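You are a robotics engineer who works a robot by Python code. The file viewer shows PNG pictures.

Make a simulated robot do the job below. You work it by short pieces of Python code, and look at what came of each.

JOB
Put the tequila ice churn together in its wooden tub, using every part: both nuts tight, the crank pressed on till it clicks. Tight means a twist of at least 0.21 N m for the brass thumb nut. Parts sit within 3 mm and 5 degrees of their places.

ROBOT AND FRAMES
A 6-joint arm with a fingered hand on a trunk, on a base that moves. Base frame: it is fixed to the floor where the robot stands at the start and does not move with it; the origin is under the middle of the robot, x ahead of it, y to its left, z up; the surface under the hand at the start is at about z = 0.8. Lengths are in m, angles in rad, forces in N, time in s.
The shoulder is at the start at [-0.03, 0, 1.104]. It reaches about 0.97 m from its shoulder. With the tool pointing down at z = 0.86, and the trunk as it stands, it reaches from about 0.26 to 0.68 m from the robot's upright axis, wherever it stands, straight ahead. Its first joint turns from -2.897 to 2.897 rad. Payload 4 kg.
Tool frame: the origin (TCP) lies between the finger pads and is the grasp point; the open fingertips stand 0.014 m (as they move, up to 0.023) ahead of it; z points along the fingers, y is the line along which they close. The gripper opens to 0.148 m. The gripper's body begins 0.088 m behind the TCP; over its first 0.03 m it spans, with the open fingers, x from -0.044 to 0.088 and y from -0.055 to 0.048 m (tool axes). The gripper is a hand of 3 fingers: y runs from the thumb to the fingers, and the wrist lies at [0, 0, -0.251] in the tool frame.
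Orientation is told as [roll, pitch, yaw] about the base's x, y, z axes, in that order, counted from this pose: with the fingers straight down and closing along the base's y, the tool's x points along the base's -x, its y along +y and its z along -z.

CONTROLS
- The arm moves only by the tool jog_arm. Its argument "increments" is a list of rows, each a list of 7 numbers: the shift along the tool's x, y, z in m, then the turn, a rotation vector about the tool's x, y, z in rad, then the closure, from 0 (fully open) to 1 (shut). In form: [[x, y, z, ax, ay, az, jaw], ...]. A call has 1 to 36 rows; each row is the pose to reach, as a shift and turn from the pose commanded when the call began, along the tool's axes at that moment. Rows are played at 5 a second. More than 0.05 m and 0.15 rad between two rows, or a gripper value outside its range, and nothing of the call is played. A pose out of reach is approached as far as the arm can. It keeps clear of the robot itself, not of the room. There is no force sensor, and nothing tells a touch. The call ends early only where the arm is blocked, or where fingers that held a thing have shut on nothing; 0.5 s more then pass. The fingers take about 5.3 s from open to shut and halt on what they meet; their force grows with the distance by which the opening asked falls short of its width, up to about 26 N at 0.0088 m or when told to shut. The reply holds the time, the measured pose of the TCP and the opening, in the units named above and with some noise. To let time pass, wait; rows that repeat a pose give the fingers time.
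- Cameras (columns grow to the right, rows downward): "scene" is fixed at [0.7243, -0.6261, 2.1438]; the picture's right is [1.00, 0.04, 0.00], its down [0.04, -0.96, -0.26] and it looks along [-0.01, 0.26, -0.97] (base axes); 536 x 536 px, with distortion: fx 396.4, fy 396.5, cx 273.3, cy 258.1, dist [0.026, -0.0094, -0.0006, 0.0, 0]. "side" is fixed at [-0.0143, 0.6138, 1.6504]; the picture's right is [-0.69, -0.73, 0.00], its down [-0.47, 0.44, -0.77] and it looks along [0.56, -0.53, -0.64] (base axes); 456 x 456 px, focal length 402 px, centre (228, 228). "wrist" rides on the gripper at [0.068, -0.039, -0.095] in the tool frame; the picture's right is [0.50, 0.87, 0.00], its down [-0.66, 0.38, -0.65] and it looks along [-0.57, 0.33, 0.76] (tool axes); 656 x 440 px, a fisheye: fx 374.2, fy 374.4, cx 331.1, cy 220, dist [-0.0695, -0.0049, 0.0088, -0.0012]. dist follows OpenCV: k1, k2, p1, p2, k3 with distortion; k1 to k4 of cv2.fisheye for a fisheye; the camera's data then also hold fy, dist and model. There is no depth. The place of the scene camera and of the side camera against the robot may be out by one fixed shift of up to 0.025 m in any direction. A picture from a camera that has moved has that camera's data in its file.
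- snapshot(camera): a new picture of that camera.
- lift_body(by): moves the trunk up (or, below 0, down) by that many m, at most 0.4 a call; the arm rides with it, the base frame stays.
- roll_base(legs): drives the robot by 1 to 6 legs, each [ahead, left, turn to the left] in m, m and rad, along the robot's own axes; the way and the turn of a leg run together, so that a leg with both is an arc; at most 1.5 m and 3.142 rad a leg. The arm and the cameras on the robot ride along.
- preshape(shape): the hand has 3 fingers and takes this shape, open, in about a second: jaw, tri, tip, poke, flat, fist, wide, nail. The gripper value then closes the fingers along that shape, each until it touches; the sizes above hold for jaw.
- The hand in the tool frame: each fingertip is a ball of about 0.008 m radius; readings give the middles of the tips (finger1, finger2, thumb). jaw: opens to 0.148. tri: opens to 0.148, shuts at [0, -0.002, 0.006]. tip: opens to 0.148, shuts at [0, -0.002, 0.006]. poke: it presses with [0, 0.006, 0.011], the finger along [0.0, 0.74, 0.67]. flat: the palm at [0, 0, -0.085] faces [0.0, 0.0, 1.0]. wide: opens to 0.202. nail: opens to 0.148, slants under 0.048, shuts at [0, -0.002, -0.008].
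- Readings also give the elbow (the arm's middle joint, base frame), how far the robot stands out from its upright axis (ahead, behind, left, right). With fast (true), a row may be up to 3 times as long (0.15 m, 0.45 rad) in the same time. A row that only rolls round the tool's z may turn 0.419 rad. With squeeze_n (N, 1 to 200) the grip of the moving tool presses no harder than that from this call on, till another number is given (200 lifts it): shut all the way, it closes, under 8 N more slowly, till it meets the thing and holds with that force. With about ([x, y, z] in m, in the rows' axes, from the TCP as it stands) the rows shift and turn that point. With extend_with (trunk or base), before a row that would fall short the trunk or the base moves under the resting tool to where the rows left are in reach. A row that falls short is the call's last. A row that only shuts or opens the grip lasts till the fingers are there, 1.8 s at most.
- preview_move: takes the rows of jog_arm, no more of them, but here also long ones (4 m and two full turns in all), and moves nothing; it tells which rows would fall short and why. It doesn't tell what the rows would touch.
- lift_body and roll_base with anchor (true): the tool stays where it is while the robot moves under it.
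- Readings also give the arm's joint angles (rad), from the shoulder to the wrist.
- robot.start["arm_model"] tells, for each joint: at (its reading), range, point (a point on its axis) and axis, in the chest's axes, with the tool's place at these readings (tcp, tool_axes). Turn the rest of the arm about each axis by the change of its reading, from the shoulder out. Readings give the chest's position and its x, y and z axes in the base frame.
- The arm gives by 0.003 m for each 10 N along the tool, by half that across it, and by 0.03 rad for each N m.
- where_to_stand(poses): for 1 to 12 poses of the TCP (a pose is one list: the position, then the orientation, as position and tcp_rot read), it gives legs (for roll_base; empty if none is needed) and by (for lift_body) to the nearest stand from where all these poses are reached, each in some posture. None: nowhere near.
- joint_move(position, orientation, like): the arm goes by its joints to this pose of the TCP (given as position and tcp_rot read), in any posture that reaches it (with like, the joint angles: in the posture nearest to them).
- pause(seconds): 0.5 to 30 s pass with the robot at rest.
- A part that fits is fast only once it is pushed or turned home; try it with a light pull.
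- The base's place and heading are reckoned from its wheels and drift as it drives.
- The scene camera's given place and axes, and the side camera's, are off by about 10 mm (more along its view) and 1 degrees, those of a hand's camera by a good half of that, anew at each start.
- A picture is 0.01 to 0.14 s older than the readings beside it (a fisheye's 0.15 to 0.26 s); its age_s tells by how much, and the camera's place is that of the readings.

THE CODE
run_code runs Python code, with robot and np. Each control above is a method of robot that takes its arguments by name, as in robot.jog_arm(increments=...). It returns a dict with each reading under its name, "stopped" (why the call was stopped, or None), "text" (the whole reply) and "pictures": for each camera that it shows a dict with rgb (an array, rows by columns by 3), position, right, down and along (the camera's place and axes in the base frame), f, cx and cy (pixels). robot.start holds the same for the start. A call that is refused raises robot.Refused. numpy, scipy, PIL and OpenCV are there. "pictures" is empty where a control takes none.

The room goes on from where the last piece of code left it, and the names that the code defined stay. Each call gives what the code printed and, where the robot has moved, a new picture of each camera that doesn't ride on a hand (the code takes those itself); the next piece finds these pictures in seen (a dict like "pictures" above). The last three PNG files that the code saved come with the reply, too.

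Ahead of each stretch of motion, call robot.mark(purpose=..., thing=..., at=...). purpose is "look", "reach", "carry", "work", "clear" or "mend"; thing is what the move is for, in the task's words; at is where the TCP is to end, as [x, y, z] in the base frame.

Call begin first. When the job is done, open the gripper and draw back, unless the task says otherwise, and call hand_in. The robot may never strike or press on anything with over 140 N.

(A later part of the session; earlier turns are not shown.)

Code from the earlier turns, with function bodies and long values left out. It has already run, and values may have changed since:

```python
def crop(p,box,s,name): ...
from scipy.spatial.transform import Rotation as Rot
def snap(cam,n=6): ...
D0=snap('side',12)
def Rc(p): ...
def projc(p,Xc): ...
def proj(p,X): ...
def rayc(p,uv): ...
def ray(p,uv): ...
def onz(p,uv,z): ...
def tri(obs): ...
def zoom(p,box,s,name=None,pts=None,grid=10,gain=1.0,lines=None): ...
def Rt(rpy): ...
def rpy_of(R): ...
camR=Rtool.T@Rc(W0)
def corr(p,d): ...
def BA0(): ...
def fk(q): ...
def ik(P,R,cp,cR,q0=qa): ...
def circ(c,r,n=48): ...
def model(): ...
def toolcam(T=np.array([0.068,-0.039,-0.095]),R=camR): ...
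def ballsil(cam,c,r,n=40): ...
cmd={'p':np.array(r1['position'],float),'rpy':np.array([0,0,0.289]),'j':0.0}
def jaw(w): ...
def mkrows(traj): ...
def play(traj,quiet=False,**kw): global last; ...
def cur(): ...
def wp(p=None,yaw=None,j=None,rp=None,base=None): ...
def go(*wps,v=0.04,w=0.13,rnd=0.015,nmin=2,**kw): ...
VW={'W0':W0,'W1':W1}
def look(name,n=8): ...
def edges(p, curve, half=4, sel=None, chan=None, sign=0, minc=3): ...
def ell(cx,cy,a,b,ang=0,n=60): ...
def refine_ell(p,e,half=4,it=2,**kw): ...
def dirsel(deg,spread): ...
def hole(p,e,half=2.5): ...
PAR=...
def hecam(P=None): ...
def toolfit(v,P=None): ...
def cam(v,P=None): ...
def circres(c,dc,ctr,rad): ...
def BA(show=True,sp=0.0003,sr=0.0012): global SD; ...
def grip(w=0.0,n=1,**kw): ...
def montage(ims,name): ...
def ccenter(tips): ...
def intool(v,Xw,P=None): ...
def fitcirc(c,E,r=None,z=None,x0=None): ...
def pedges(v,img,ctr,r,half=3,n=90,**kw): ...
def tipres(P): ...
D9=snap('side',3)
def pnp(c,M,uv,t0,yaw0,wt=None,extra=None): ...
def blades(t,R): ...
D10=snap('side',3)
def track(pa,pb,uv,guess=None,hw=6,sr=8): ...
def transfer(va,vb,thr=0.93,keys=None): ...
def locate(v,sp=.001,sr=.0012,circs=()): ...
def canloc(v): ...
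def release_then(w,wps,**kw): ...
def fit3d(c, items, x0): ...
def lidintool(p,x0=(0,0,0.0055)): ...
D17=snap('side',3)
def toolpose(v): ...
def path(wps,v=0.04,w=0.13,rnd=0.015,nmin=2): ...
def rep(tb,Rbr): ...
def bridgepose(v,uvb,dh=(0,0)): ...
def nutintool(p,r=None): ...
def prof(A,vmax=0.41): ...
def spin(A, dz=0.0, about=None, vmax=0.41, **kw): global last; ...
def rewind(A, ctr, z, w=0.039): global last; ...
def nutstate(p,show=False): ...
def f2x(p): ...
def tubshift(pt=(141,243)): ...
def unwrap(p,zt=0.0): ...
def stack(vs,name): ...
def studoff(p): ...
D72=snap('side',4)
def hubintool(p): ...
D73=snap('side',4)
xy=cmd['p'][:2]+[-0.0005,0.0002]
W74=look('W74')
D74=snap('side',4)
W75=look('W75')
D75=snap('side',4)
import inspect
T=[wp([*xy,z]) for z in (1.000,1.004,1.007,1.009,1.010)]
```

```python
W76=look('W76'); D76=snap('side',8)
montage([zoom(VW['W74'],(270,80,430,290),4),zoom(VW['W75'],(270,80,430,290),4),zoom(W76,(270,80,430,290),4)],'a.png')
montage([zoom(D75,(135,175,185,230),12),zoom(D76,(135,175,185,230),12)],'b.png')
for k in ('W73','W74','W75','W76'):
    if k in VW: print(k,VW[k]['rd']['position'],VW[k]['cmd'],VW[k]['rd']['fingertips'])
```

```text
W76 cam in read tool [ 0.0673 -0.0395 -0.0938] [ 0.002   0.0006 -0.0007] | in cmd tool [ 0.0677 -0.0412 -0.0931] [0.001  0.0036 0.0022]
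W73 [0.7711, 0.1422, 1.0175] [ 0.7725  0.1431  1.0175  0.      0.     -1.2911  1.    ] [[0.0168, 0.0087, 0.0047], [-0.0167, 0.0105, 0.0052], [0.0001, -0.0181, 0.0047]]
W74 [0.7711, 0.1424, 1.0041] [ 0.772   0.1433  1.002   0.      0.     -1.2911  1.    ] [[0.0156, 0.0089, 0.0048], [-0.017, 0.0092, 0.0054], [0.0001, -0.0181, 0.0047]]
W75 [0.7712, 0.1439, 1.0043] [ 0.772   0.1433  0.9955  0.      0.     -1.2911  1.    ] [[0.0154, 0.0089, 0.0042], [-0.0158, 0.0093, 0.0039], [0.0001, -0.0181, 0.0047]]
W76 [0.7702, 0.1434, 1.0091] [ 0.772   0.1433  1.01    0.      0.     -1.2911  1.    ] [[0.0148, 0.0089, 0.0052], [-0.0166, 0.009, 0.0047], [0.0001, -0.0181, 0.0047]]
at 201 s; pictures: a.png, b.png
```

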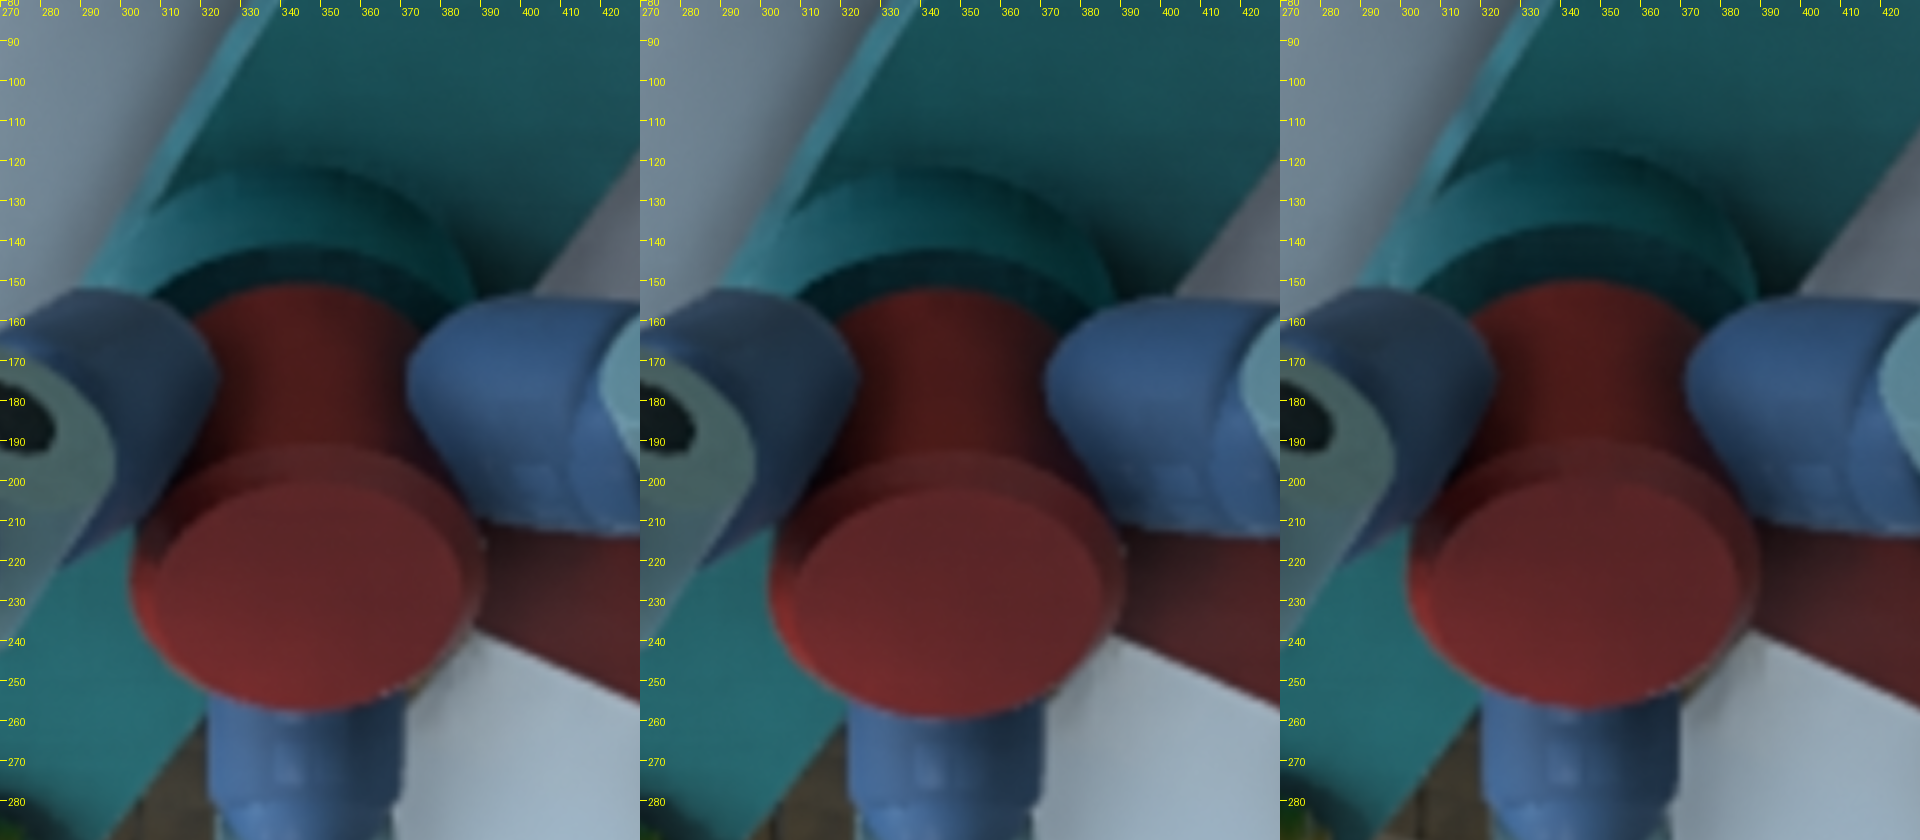

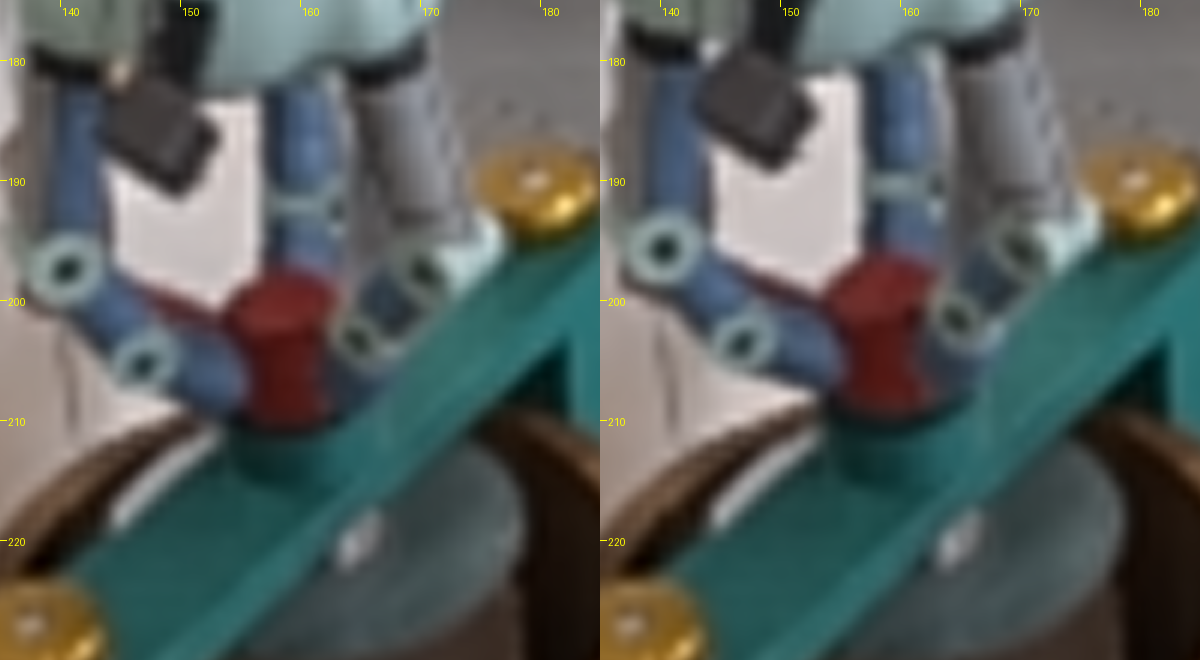

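```python
print([(k,np.round(v['cmd'][:3],3).tolist(),round(float(v['cmd'][6]),2)) for k,v in VW.items() if 'cmd' in v])
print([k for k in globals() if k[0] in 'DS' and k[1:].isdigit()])
print(PAR)
box=(120,170,210,280)
dd=dict(rgb=128+4*(D76['rgb']-D75['rgb']))
montage([zoom(D75,box,7),zoom(D76,box,7),zoom(dd,box,7)],'b.png')
montage([zoom(VW['W75'],(0,0,656,440),1.4,grid=50),zoom(W76,(0,0,656,440),1.4,grid=50)],'a.png')
```

```text
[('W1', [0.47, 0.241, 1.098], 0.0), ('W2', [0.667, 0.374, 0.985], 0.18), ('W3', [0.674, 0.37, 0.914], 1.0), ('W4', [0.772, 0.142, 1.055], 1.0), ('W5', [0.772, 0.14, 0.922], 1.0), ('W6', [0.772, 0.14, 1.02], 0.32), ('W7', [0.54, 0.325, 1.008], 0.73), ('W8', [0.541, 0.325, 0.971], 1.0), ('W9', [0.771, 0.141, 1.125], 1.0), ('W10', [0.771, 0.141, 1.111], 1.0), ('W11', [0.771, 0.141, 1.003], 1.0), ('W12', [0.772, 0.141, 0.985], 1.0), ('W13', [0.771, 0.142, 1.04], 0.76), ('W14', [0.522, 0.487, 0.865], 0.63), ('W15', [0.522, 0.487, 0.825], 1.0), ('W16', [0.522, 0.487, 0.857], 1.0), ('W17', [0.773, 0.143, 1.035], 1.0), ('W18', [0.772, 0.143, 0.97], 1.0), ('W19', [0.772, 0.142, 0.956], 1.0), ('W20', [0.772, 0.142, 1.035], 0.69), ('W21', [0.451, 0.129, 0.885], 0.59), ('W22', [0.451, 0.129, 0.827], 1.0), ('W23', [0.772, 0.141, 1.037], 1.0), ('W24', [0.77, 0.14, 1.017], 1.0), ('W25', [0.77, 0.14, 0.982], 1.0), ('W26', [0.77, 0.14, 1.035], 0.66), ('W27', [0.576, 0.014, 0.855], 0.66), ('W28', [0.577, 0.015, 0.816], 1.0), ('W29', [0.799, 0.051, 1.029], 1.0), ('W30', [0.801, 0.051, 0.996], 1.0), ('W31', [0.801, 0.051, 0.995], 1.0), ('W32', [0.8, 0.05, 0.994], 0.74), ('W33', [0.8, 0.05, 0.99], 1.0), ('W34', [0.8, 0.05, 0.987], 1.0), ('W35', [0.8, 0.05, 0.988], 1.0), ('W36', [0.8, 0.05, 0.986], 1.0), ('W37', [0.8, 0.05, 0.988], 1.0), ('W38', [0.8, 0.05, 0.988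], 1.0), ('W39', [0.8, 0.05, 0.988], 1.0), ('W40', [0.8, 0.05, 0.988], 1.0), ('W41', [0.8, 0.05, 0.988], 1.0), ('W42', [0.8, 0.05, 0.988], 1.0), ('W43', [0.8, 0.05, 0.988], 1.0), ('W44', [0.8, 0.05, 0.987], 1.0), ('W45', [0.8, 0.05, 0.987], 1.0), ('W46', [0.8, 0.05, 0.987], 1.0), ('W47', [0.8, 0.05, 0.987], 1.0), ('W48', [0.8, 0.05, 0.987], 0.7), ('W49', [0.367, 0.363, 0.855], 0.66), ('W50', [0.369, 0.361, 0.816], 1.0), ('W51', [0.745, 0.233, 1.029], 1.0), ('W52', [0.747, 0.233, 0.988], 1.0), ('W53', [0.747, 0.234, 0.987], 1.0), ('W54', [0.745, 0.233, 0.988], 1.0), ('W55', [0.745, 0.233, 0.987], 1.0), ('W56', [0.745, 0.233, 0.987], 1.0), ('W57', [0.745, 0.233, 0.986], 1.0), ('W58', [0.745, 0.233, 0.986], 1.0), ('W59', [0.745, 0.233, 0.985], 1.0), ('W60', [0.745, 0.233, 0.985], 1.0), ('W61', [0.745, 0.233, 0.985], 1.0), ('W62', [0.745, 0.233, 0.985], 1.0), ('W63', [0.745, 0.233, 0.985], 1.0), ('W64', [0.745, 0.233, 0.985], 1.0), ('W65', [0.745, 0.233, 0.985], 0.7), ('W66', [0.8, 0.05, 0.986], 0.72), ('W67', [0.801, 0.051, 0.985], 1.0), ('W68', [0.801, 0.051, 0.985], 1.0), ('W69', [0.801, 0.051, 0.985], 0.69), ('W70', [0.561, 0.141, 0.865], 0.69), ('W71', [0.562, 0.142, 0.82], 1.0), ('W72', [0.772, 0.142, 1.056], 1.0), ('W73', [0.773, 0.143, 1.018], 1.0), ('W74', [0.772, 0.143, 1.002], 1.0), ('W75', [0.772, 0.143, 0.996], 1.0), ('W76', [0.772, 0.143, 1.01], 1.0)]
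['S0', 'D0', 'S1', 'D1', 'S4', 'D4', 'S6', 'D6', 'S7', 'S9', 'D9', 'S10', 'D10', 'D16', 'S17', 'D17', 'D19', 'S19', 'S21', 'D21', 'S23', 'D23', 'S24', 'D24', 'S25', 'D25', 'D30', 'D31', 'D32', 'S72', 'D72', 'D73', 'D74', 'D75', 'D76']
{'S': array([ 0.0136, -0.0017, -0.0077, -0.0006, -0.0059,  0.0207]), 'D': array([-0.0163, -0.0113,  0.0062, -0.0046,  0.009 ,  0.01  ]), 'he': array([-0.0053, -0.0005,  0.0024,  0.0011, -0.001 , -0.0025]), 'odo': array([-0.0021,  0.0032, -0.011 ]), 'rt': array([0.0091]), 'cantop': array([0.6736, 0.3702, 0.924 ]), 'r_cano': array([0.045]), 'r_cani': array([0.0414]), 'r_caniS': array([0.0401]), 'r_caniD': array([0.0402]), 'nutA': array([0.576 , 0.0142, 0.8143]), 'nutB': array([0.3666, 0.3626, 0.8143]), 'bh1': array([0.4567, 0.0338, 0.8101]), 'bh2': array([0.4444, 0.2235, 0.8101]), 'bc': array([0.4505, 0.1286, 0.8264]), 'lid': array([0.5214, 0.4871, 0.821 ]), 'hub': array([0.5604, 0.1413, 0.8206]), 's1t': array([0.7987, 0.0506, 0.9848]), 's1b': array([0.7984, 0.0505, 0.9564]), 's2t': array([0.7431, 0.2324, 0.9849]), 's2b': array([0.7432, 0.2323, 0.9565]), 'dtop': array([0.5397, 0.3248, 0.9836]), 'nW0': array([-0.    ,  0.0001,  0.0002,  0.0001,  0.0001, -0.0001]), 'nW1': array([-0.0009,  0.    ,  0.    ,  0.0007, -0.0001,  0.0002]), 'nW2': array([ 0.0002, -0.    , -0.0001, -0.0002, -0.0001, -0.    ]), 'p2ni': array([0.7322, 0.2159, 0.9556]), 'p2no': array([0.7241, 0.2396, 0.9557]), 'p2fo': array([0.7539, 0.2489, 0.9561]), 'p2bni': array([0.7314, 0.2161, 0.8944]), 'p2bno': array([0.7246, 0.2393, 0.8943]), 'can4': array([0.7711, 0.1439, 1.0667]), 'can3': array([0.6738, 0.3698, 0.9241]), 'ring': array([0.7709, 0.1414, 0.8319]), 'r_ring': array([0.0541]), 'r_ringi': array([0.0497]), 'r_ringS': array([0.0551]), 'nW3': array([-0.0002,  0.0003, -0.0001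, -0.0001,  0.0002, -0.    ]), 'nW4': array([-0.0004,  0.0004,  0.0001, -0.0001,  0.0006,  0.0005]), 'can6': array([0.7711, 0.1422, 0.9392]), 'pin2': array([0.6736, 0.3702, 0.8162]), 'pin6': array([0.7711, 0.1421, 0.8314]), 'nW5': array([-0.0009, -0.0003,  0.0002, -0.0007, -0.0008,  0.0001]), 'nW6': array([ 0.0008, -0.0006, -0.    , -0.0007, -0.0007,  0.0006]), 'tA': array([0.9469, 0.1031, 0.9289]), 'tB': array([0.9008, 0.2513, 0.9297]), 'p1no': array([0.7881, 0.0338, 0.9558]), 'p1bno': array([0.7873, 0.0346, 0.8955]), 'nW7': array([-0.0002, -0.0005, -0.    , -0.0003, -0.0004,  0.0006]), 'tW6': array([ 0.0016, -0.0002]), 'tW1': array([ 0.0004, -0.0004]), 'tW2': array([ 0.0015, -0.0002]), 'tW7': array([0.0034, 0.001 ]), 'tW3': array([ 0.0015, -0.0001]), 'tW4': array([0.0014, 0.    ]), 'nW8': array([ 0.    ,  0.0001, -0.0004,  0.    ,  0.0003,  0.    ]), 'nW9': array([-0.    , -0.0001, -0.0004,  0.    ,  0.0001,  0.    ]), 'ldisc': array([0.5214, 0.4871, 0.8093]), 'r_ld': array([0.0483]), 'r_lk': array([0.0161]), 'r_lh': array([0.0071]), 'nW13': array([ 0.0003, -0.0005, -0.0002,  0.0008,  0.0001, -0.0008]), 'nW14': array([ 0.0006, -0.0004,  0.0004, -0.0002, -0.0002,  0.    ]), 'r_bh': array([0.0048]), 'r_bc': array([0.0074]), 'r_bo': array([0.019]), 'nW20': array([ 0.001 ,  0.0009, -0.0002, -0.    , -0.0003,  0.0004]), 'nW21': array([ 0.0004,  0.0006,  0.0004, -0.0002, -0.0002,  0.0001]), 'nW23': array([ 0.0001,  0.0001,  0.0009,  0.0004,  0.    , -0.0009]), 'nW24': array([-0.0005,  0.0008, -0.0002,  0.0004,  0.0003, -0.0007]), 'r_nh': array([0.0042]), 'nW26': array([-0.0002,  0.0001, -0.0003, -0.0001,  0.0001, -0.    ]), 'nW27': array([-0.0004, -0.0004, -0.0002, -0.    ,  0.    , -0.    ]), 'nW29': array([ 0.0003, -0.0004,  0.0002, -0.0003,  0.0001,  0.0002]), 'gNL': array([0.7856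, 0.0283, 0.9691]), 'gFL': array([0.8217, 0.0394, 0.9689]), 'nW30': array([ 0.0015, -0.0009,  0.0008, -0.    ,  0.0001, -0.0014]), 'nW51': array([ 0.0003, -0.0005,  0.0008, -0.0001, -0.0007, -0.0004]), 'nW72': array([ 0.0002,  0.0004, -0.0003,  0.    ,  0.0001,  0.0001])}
at 201 s; pictures: b.png, a.png
```

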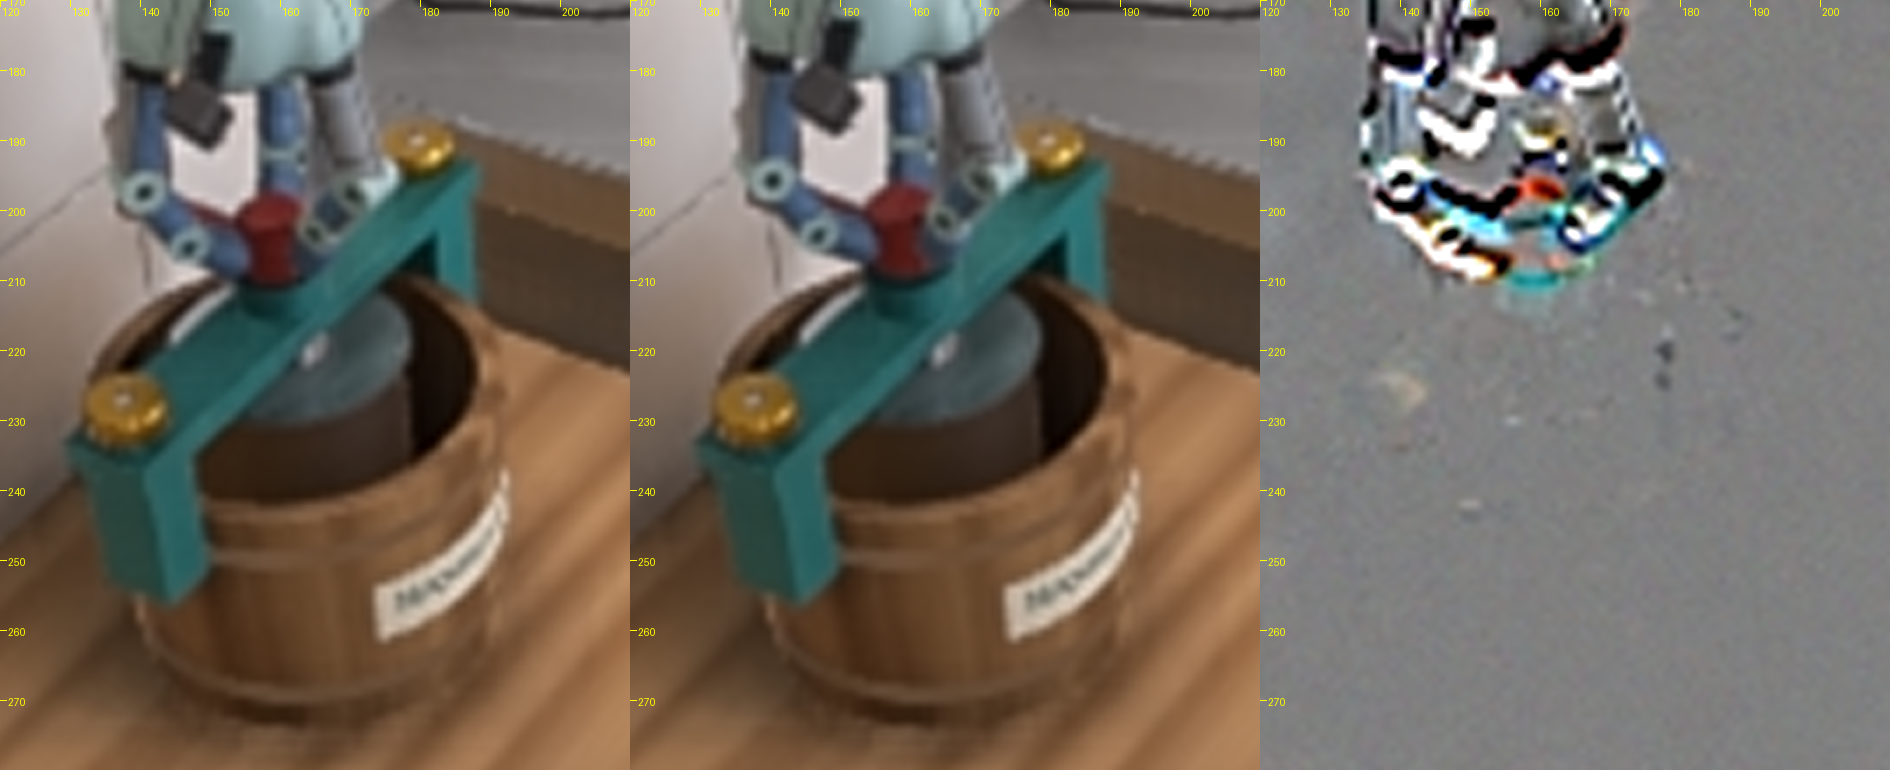

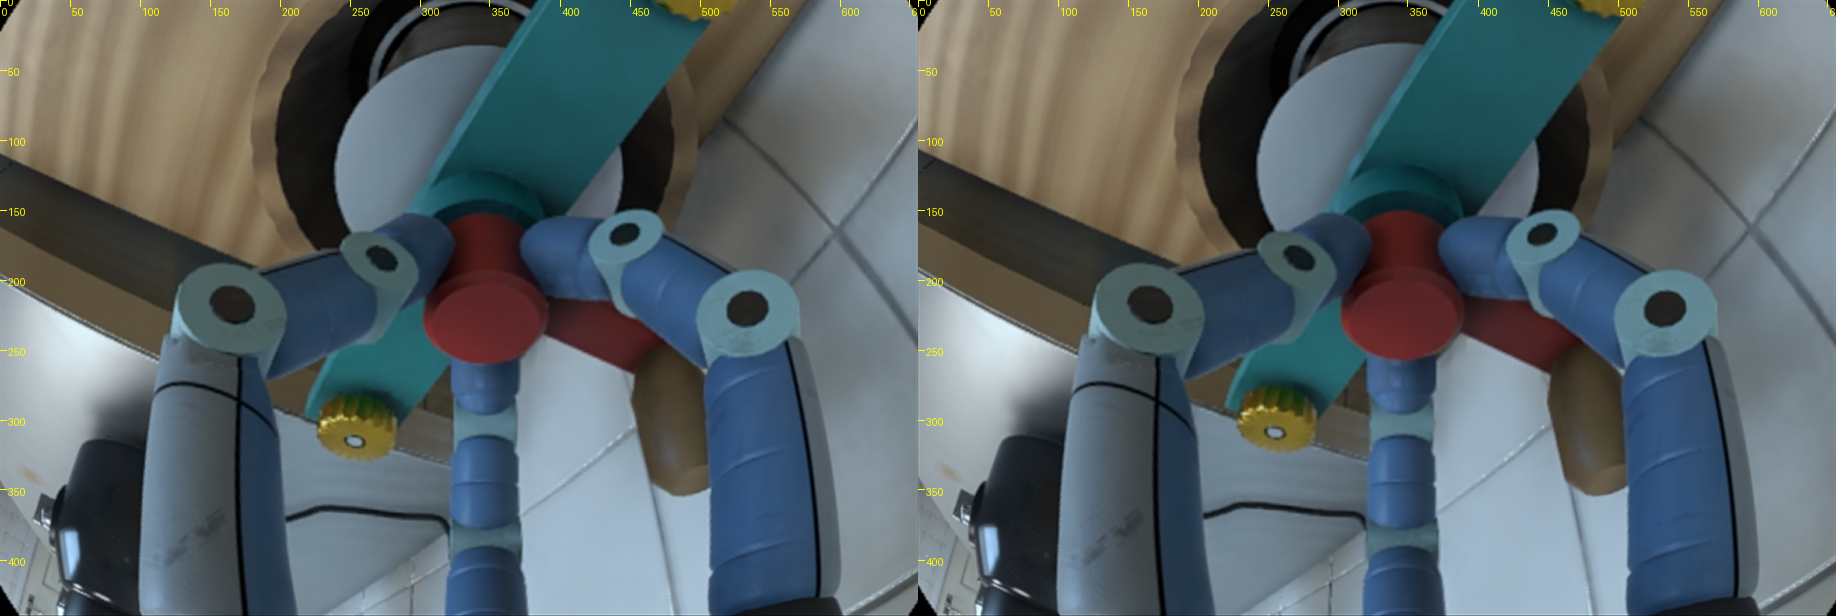

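```python
montage([zoom(D9,(115,130,205,280),6),zoom(D10,(115,130,205,280),6),zoom(D17,(115,130,205,280),6)],'a.png')
montage([zoom(VW['W7'],(200,0,480,300),3,grid=20),zoom(VW['W13'],(200,0,480,300),3,grid=20)],'b.png')
montage([zoom(D0,(60,220,300,420),6,grid=20)],'c.png')
```

```text
at 201 s; pictures: a.png, b.png, c.png
```

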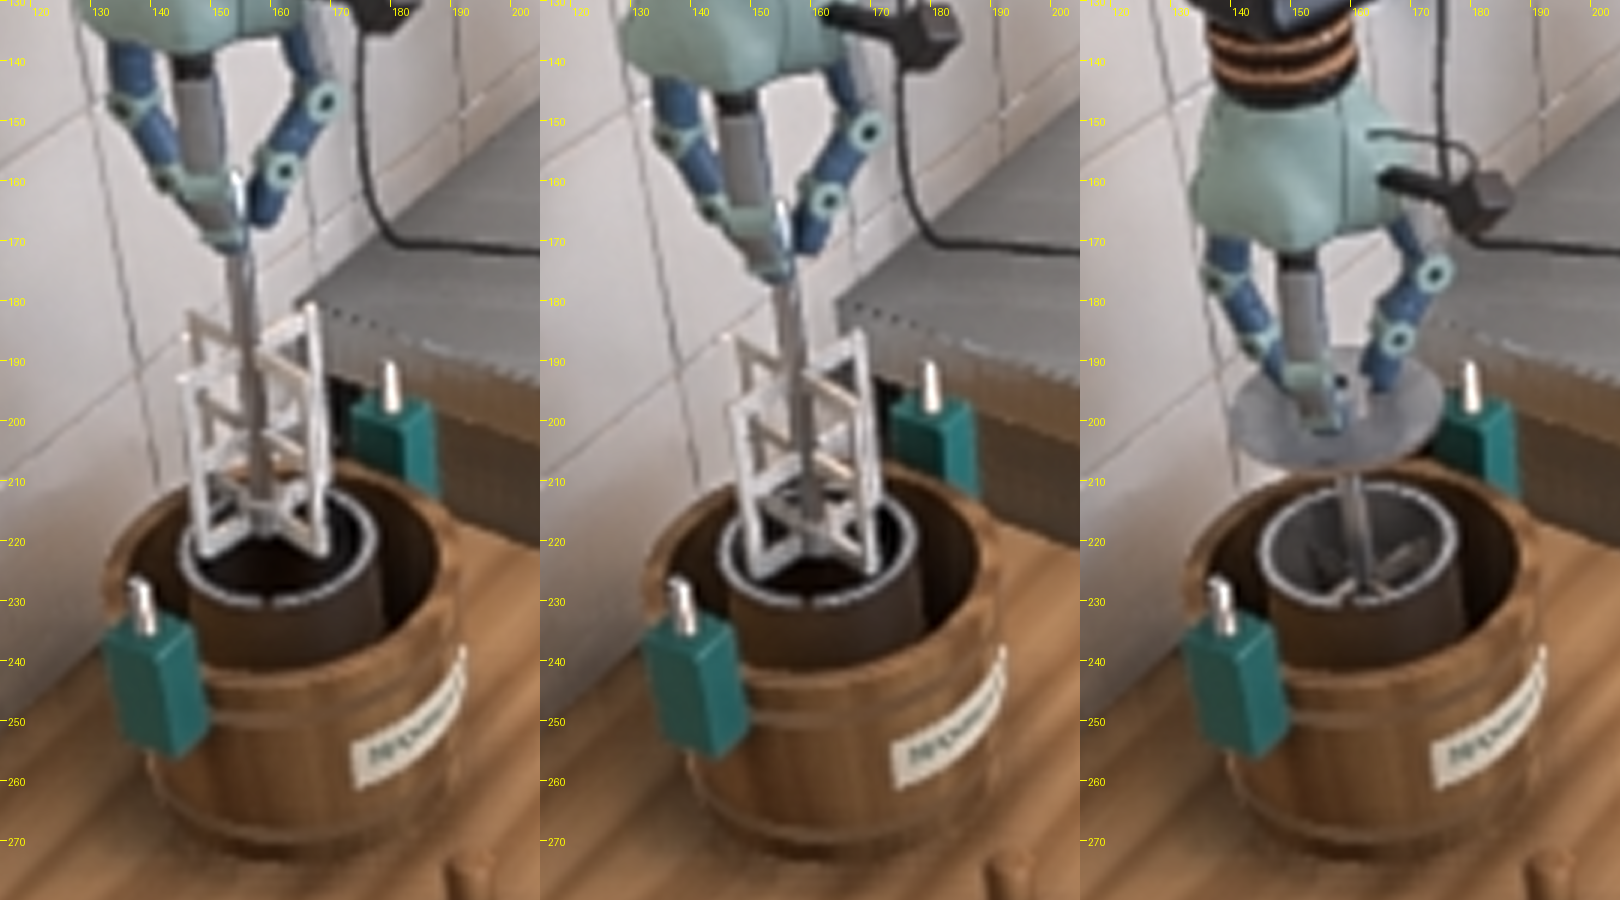

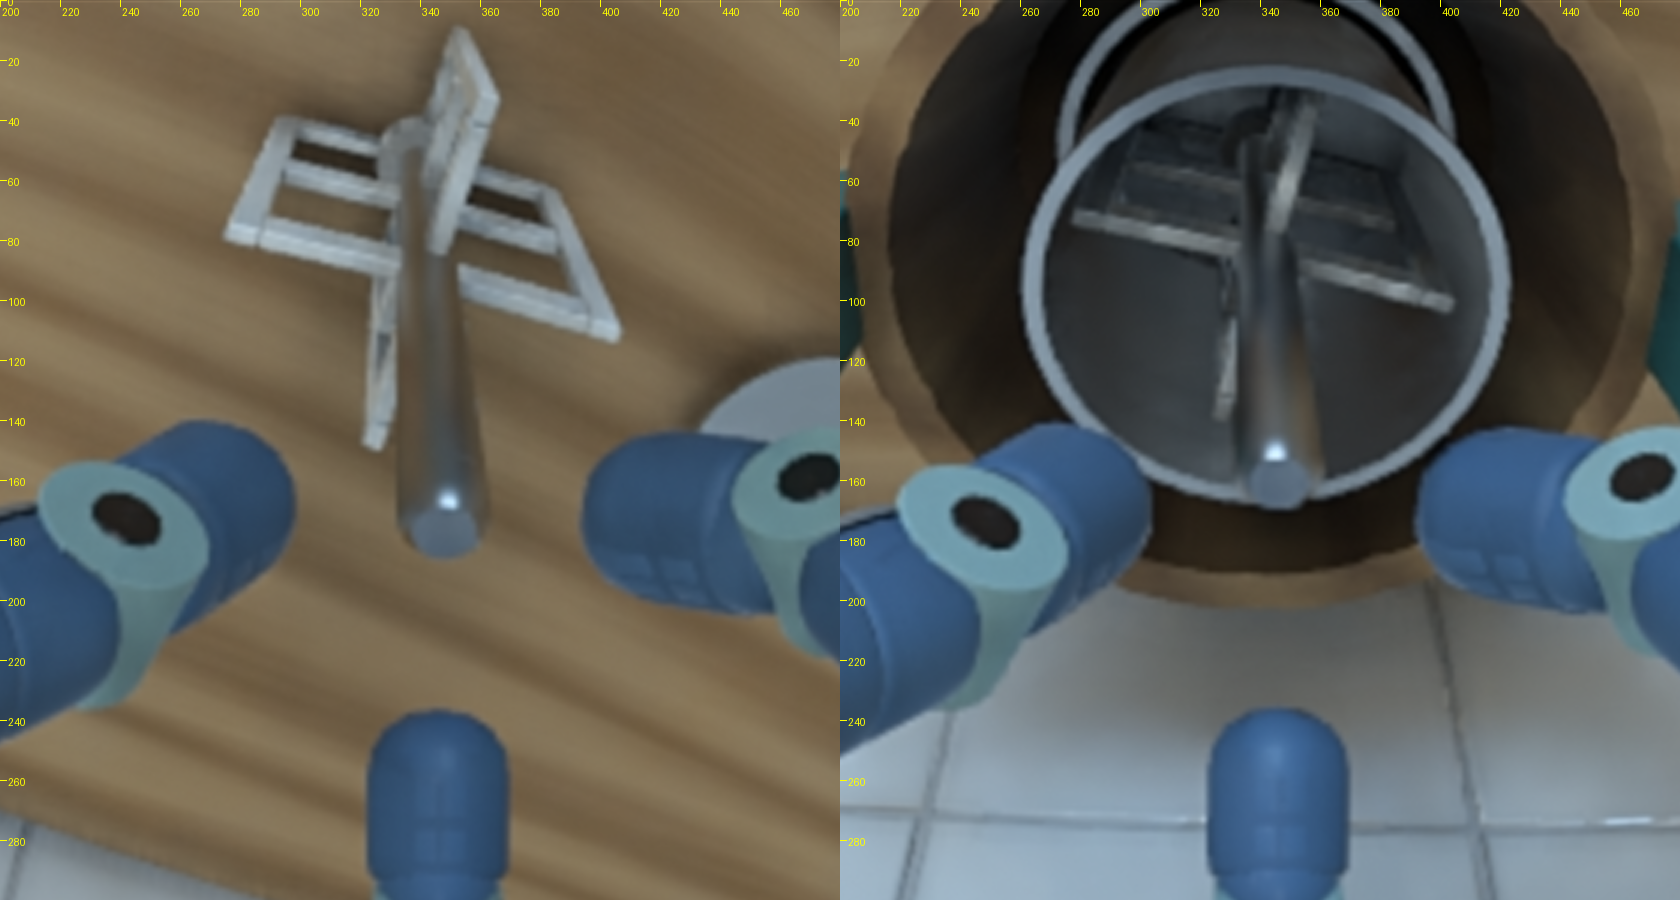

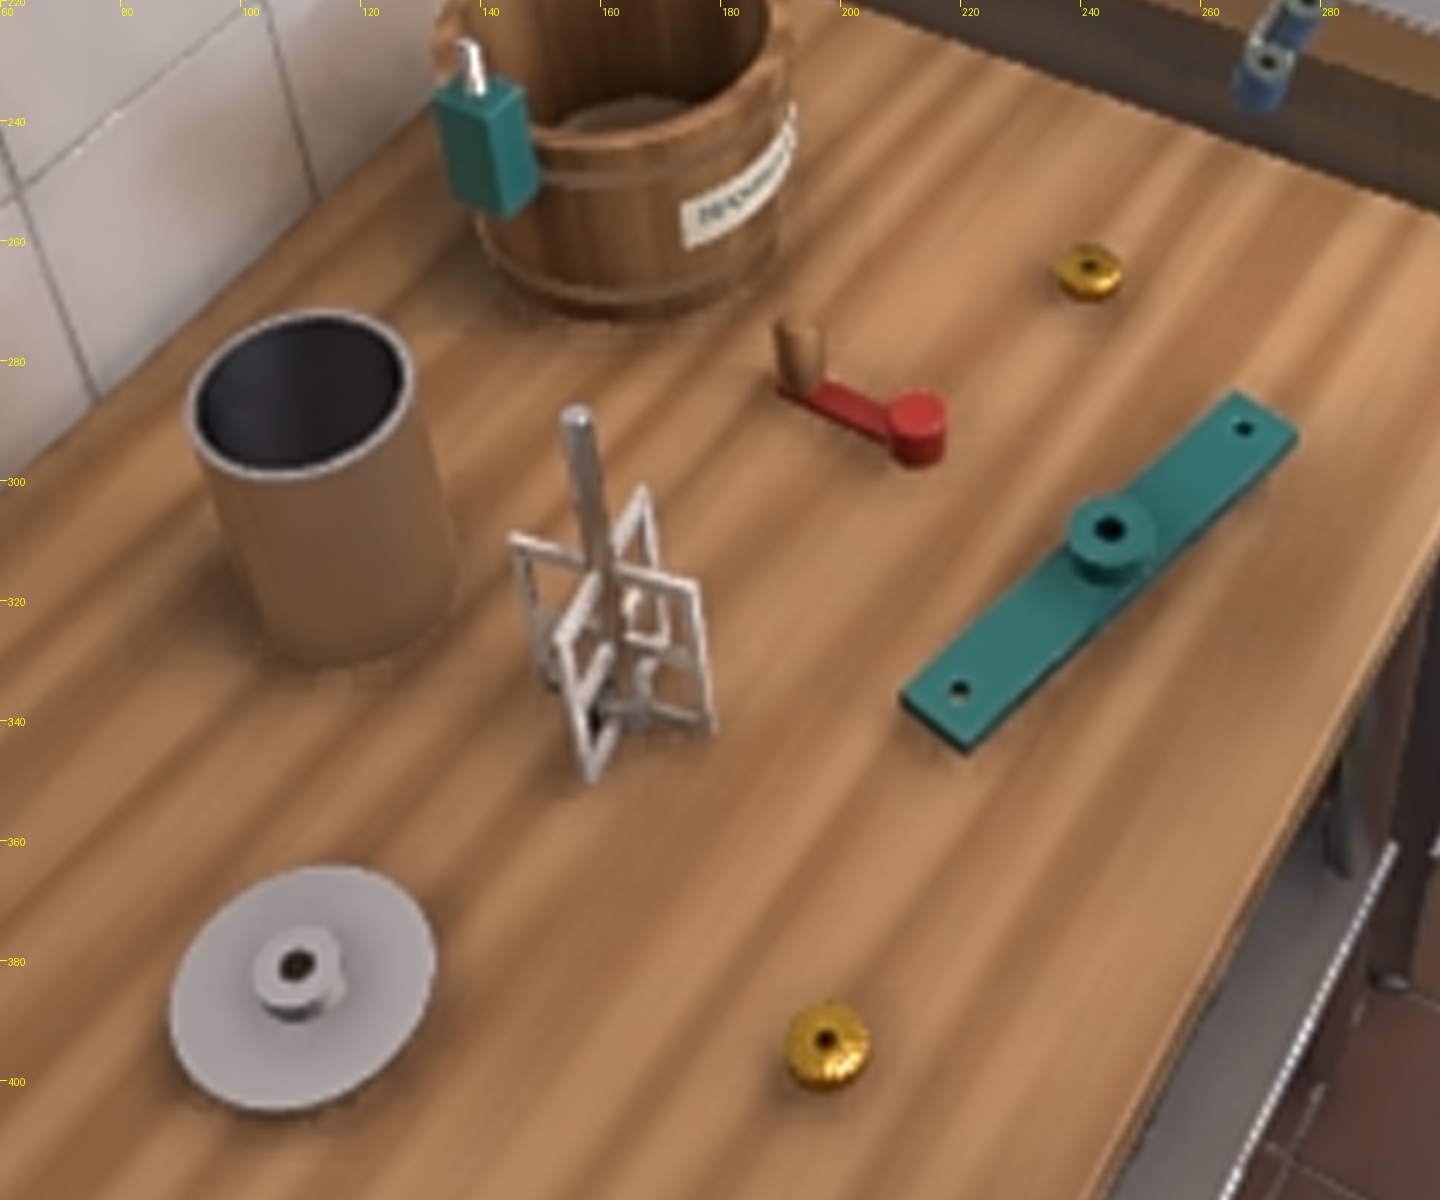

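```python
for k,p in VW.items():
    if 'cmd' not in p: continue
    c=p['cmd']; R=Rt(c[3:6]); d=R.T@(p['position']-c[:3]); rv=Rot.from_matrix(R.T@Rc(p)@camR.T).as_rotvec()
    tcp=p['position']-(Rc(p)@camR.T)@np.array([0.068,-0.039,-0.095])
    if int(k[1:]) in list(range(4,14))+list(range(17,21))+[23,24,25,26,29,48,51,65,69]+list(range(72,77)):
        print(k,np.round(c[:3],4),'tcp err',((tcp-c[:3])*1e3).round(2),rv.round(4),(p['pstd']*1e3).round(2))
print(W76['reply'])
```

```text
W4 [0.7715 0.1422 1.055 ] tcp err [-0.56 -0.31 -1.36] [0.0014 0.0001 0.0008] [0. 0. 0.]
W5 [0.7716 0.1402 0.922 ] tcp err [-0.88 -0.23  3.81] [-0.001  -0.0024 -0.0001] [0. 0. 0.]
W6 [0.7716 0.1402 1.02  ] tcp err [-2.47  0.82 -0.09] [ 0.0001  0.0013 -0.0011] [0. 0. 0.]
W7 [0.5401 0.3246 1.008 ] tcp err [-0.85 -0.34 -1.72] [-0.0016 -0.0003  0.0041] [0. 0. 0.]
W8 [0.5405 0.3253 0.971 ] tcp err [-1.44 -0.12 -2.62] [-0.0029  0.0005  0.0044] [0. 0. 0.]
W9 [0.7713 0.1414 1.125 ] tcp err [-2.63  2.11 -1.89] [ 0.002   0.0016 -0.0008] [0. 0. 0.]
W10 [0.7713 0.1409 1.111 ] tcp err [-1.24 -0.49 -3.47] [ 0.0033 -0.0003 -0.0021] [0. 0. 0.]
W11 [0.7711 0.1414 1.003 ] tcp err [-2.18 -0.81 -2.41] [-0.0008 -0.0023 -0.0015] [0. 0. 0.]
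W12 [0.7717 0.1411 0.985 ] tcp err [-1.65  2.01  1.01] [-0.0015 -0.005  -0.0029] [0. 0. 0.]
W13 [0.7714 0.1415 1.04  ] tcp err [-1.64  1.16 -2.86] [ 0.003  -0.0039 -0.0013] [0. 0. 0.]
W17 [0.773  0.1427 1.035 ] tcp err [ 0.32  0.38 -2.05] [ 0.0009  0.0061 -0.0027] [0. 0. 0.]
W18 [0.7722 0.143  0.97  ] tcp err [ 0.13  0.89 -3.19] [-0.0013  0.0002 -0.0017] [0. 0. 0.]
W19 [0.7719 0.142  0.956 ] tcp err [-0.95  1.18  0.85] [ 0.0019 -0.0023 -0.0035] [0. 0. 0.]
W20 [0.7719 0.142  1.035 ] tcp err [-3.96 -0.99 -1.1 ] [-0.0016 -0.0034 -0.0002] [0. 0. 0.]
W23 [0.7715 0.1415 1.037 ] tcp err [-1.81 -0.16 -2.79] [ 0.0012 -0.0009 -0.0001] [0. 0. 0.]
W24 [0.7704 0.1401 1.0168] tcp err [-1.02  0.09 -0.97] [ 0.0013 -0.0012 -0.003 ] [0. 0. 0.]
W25 [0.7705 0.1401 0.982 ] tcp err [-1.   -0.65  2.32] [ 0.0003 -0.0034 -0.    ] [0. 0. 0.]
W26 [0.7705 0.1401 1.035 ] tcp err [-0.96 -0.3  -2.35] [ 0.0008 -0.0012  0.0018] [0. 0. 0.]
W29 [0.7994 0.0506 1.029 ] tcp err [-2.88  0.54 -2.21] [0.0027 0.0015 0.0055] [0. 0. 0.]
W48 [0.8    0.05   0.9868] tcp err [-3.82 -0.16 -1.38] [-0.0008 -0.0027 -0.0002] [0. 0. 0.]
W51 [0.745  0.2326 1.029 ] tcp err [-3.56 -0.1  -2.21] [-0.0028  0.0003  0.0017] [0. 0. 0.]
W65 [0.7451 0.2328 0.9854] tcp err [-4.13 -0.48 -0.57] [ 0.0008  0.0006 -0.0029] [0. 0. 0.]
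W69 [0.8007 0.0506 0.985 ] tcp err [-2.74 -1.24 -2.14] [0.0016 0.0026 0.0018] [0. 0. 0.]
W72 [0.7721 0.1425 1.056 ] tcp err [-4.15 -1.07 -1.29] [0.0002 0.0027 0.0021] [0. 0. 0.]
W73 [0.7725 0.1431 1.0175] tcp err [-2.29 -1.85 -2.19] [0.0013 0.0006 0.0014] [0. 0. 0.]
W74 [0.772  0.1433 1.002 ] tcp err [-2.26 -1.32  1.49] [-0.0022 -0.      0.0015] [0. 0. 0.]
W75 [0.772  0.1433 0.9955] tcp err [-3.03 -0.96  6.67] [-0.0039  0.0012  0.0014] [0. 0. 0.]
W76 [0.772  0.1433 1.01  ] tcp err [-2.28 -0.7  -2.18] [0.001  0.0036 0.0022] [0. 0. 0.]
{'stopped': None, 'text': 'taken', 'taken': ''}
at 201 s; pictures: none, as the robot has not moved
```

```python
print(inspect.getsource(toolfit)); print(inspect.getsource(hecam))
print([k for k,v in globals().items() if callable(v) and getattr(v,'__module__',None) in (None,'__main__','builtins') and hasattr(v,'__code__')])
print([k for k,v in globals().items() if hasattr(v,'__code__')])
montage([zoom(VW['W70'],(280,90,420,230),5,gain=1.5),zoom(VW['W71'],(280,130,420,270),5,gain=1.5)],'a.png')
montage([zoom(VW['W72'],(280,60,420,270),4.5,gain=1.8),zoom(VW['W73'],(280,60,420,270),4.5,gain=1.8),zoom(VW['W75'],(280,60,420,270),4.5,gain=1.8)],'b.png')
montage([zoom(d,(145,175,175,220),14,gain=1.2) for d in (D72,D73,D75,D76)],'c.png')
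```

```text
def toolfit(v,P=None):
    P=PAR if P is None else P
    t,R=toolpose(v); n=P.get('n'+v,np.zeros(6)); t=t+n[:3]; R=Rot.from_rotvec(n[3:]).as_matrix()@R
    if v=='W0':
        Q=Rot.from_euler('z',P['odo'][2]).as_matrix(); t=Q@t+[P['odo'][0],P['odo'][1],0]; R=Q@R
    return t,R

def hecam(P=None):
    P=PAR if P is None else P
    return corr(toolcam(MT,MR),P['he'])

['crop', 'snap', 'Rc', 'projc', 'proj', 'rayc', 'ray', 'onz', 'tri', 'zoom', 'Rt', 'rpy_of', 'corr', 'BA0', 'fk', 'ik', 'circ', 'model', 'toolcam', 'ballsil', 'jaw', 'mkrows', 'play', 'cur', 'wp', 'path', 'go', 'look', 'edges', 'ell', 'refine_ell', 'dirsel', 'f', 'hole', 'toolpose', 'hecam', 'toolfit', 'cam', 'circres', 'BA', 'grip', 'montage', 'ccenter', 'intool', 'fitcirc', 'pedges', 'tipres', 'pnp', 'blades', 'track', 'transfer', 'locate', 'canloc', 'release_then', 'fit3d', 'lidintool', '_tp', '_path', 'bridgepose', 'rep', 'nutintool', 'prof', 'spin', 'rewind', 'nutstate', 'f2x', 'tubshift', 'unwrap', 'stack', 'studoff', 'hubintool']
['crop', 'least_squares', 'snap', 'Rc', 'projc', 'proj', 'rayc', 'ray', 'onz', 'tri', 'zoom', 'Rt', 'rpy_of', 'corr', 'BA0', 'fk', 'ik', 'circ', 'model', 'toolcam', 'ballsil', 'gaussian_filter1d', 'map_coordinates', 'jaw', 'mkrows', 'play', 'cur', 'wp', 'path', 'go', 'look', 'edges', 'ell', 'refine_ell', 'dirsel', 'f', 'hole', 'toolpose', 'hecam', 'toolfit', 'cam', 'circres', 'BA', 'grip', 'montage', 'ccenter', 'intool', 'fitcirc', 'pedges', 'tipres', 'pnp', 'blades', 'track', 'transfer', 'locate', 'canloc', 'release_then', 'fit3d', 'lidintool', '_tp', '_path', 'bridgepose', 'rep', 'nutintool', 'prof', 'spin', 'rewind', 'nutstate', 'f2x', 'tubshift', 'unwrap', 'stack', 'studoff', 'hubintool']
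at 201 s; pictures: a.png, b.png, c.png
```

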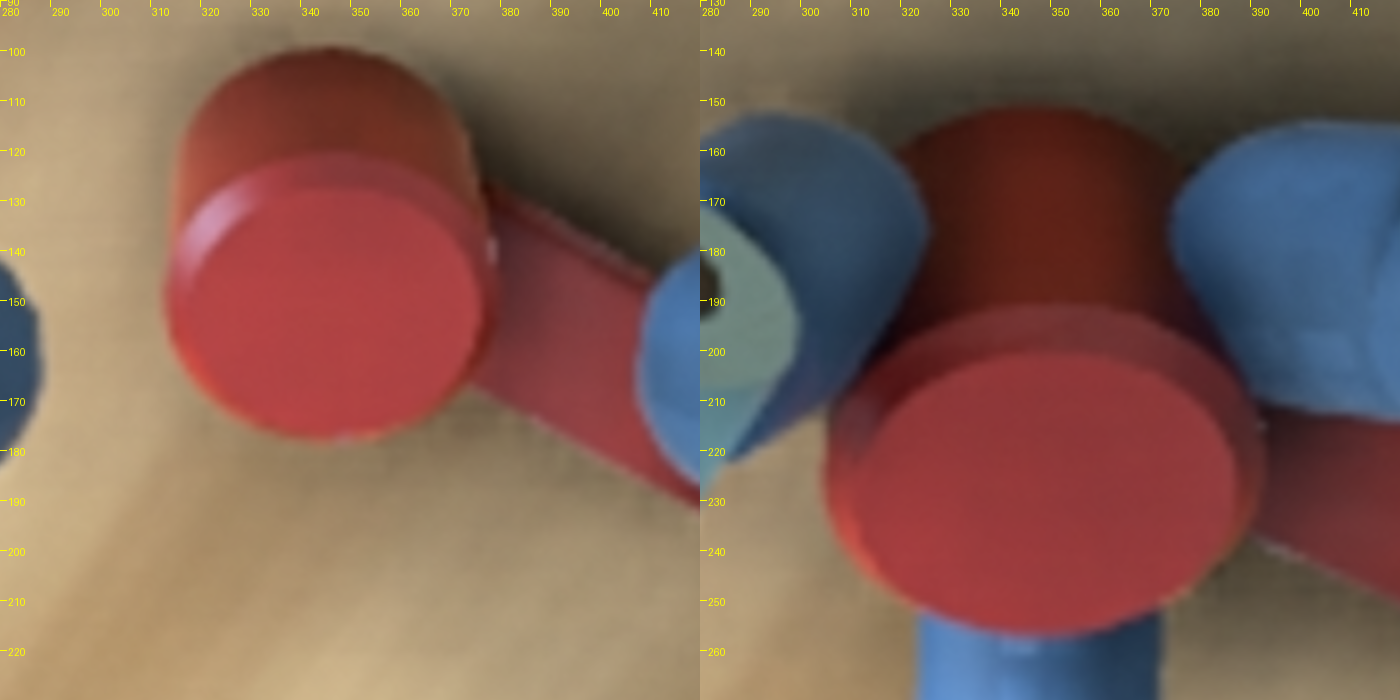

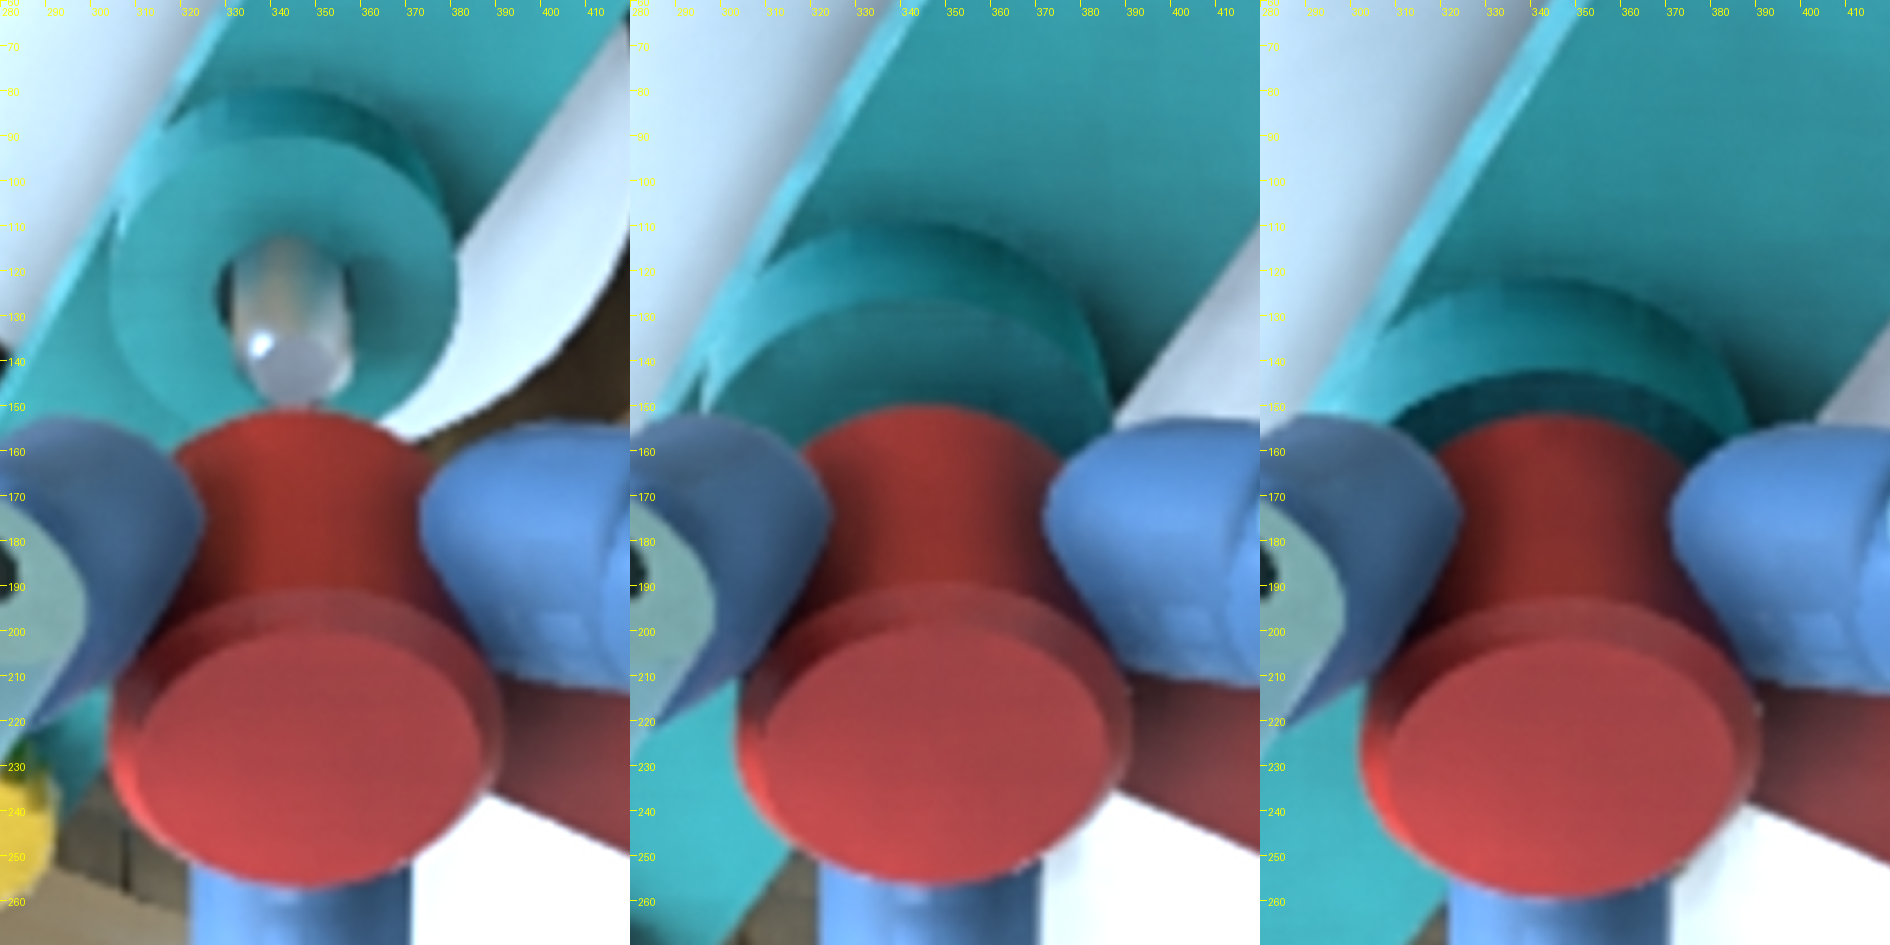

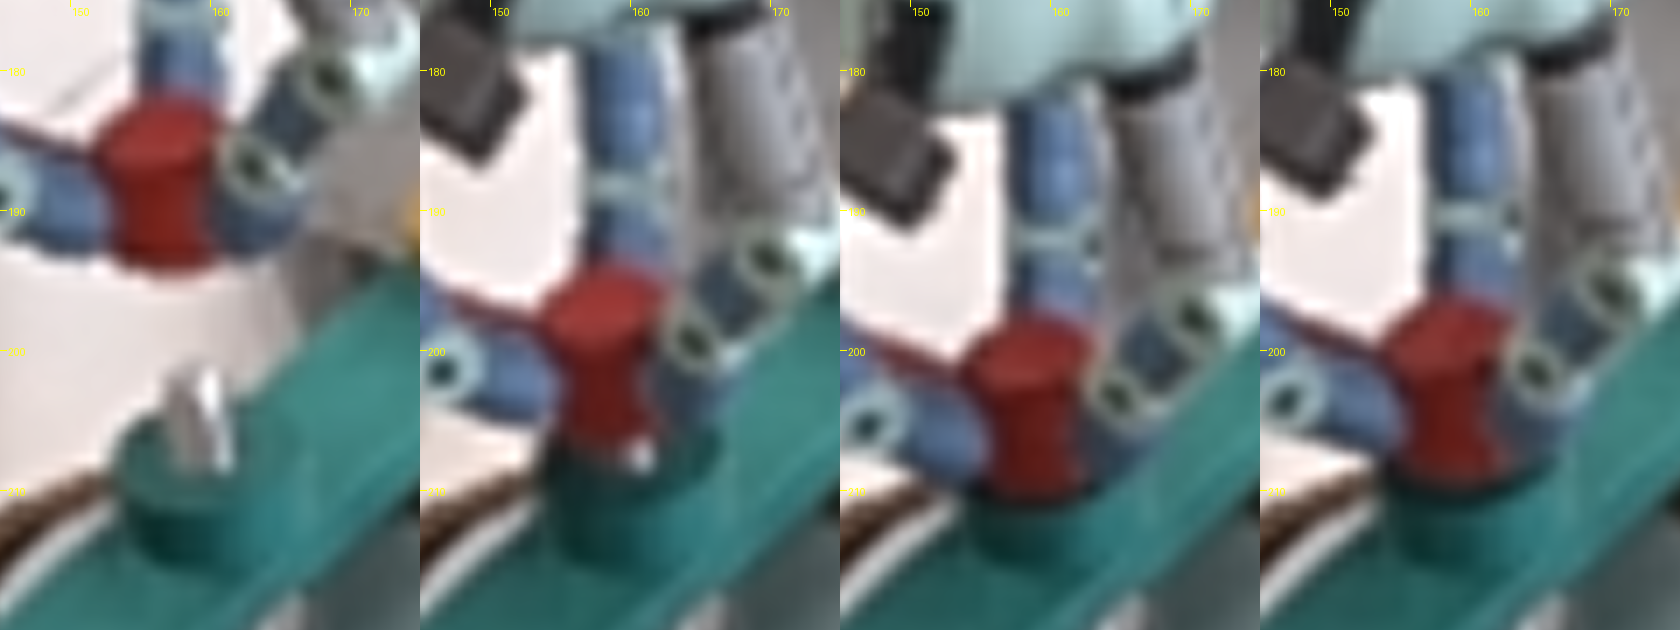

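```python
montage([zoom(VW['W2'],(260,20,440,200),4.5,gain=2.5,grid=20),zoom(VW['W6'],(260,0,440,180),4.5,gain=2.5,grid=20)],'a.png')
zoom(W76,(0,0,656,440),2.5,'b.png',grid=20,gain=1.3)
```

```text
at 201 s; pictures: a.png, b.png
```

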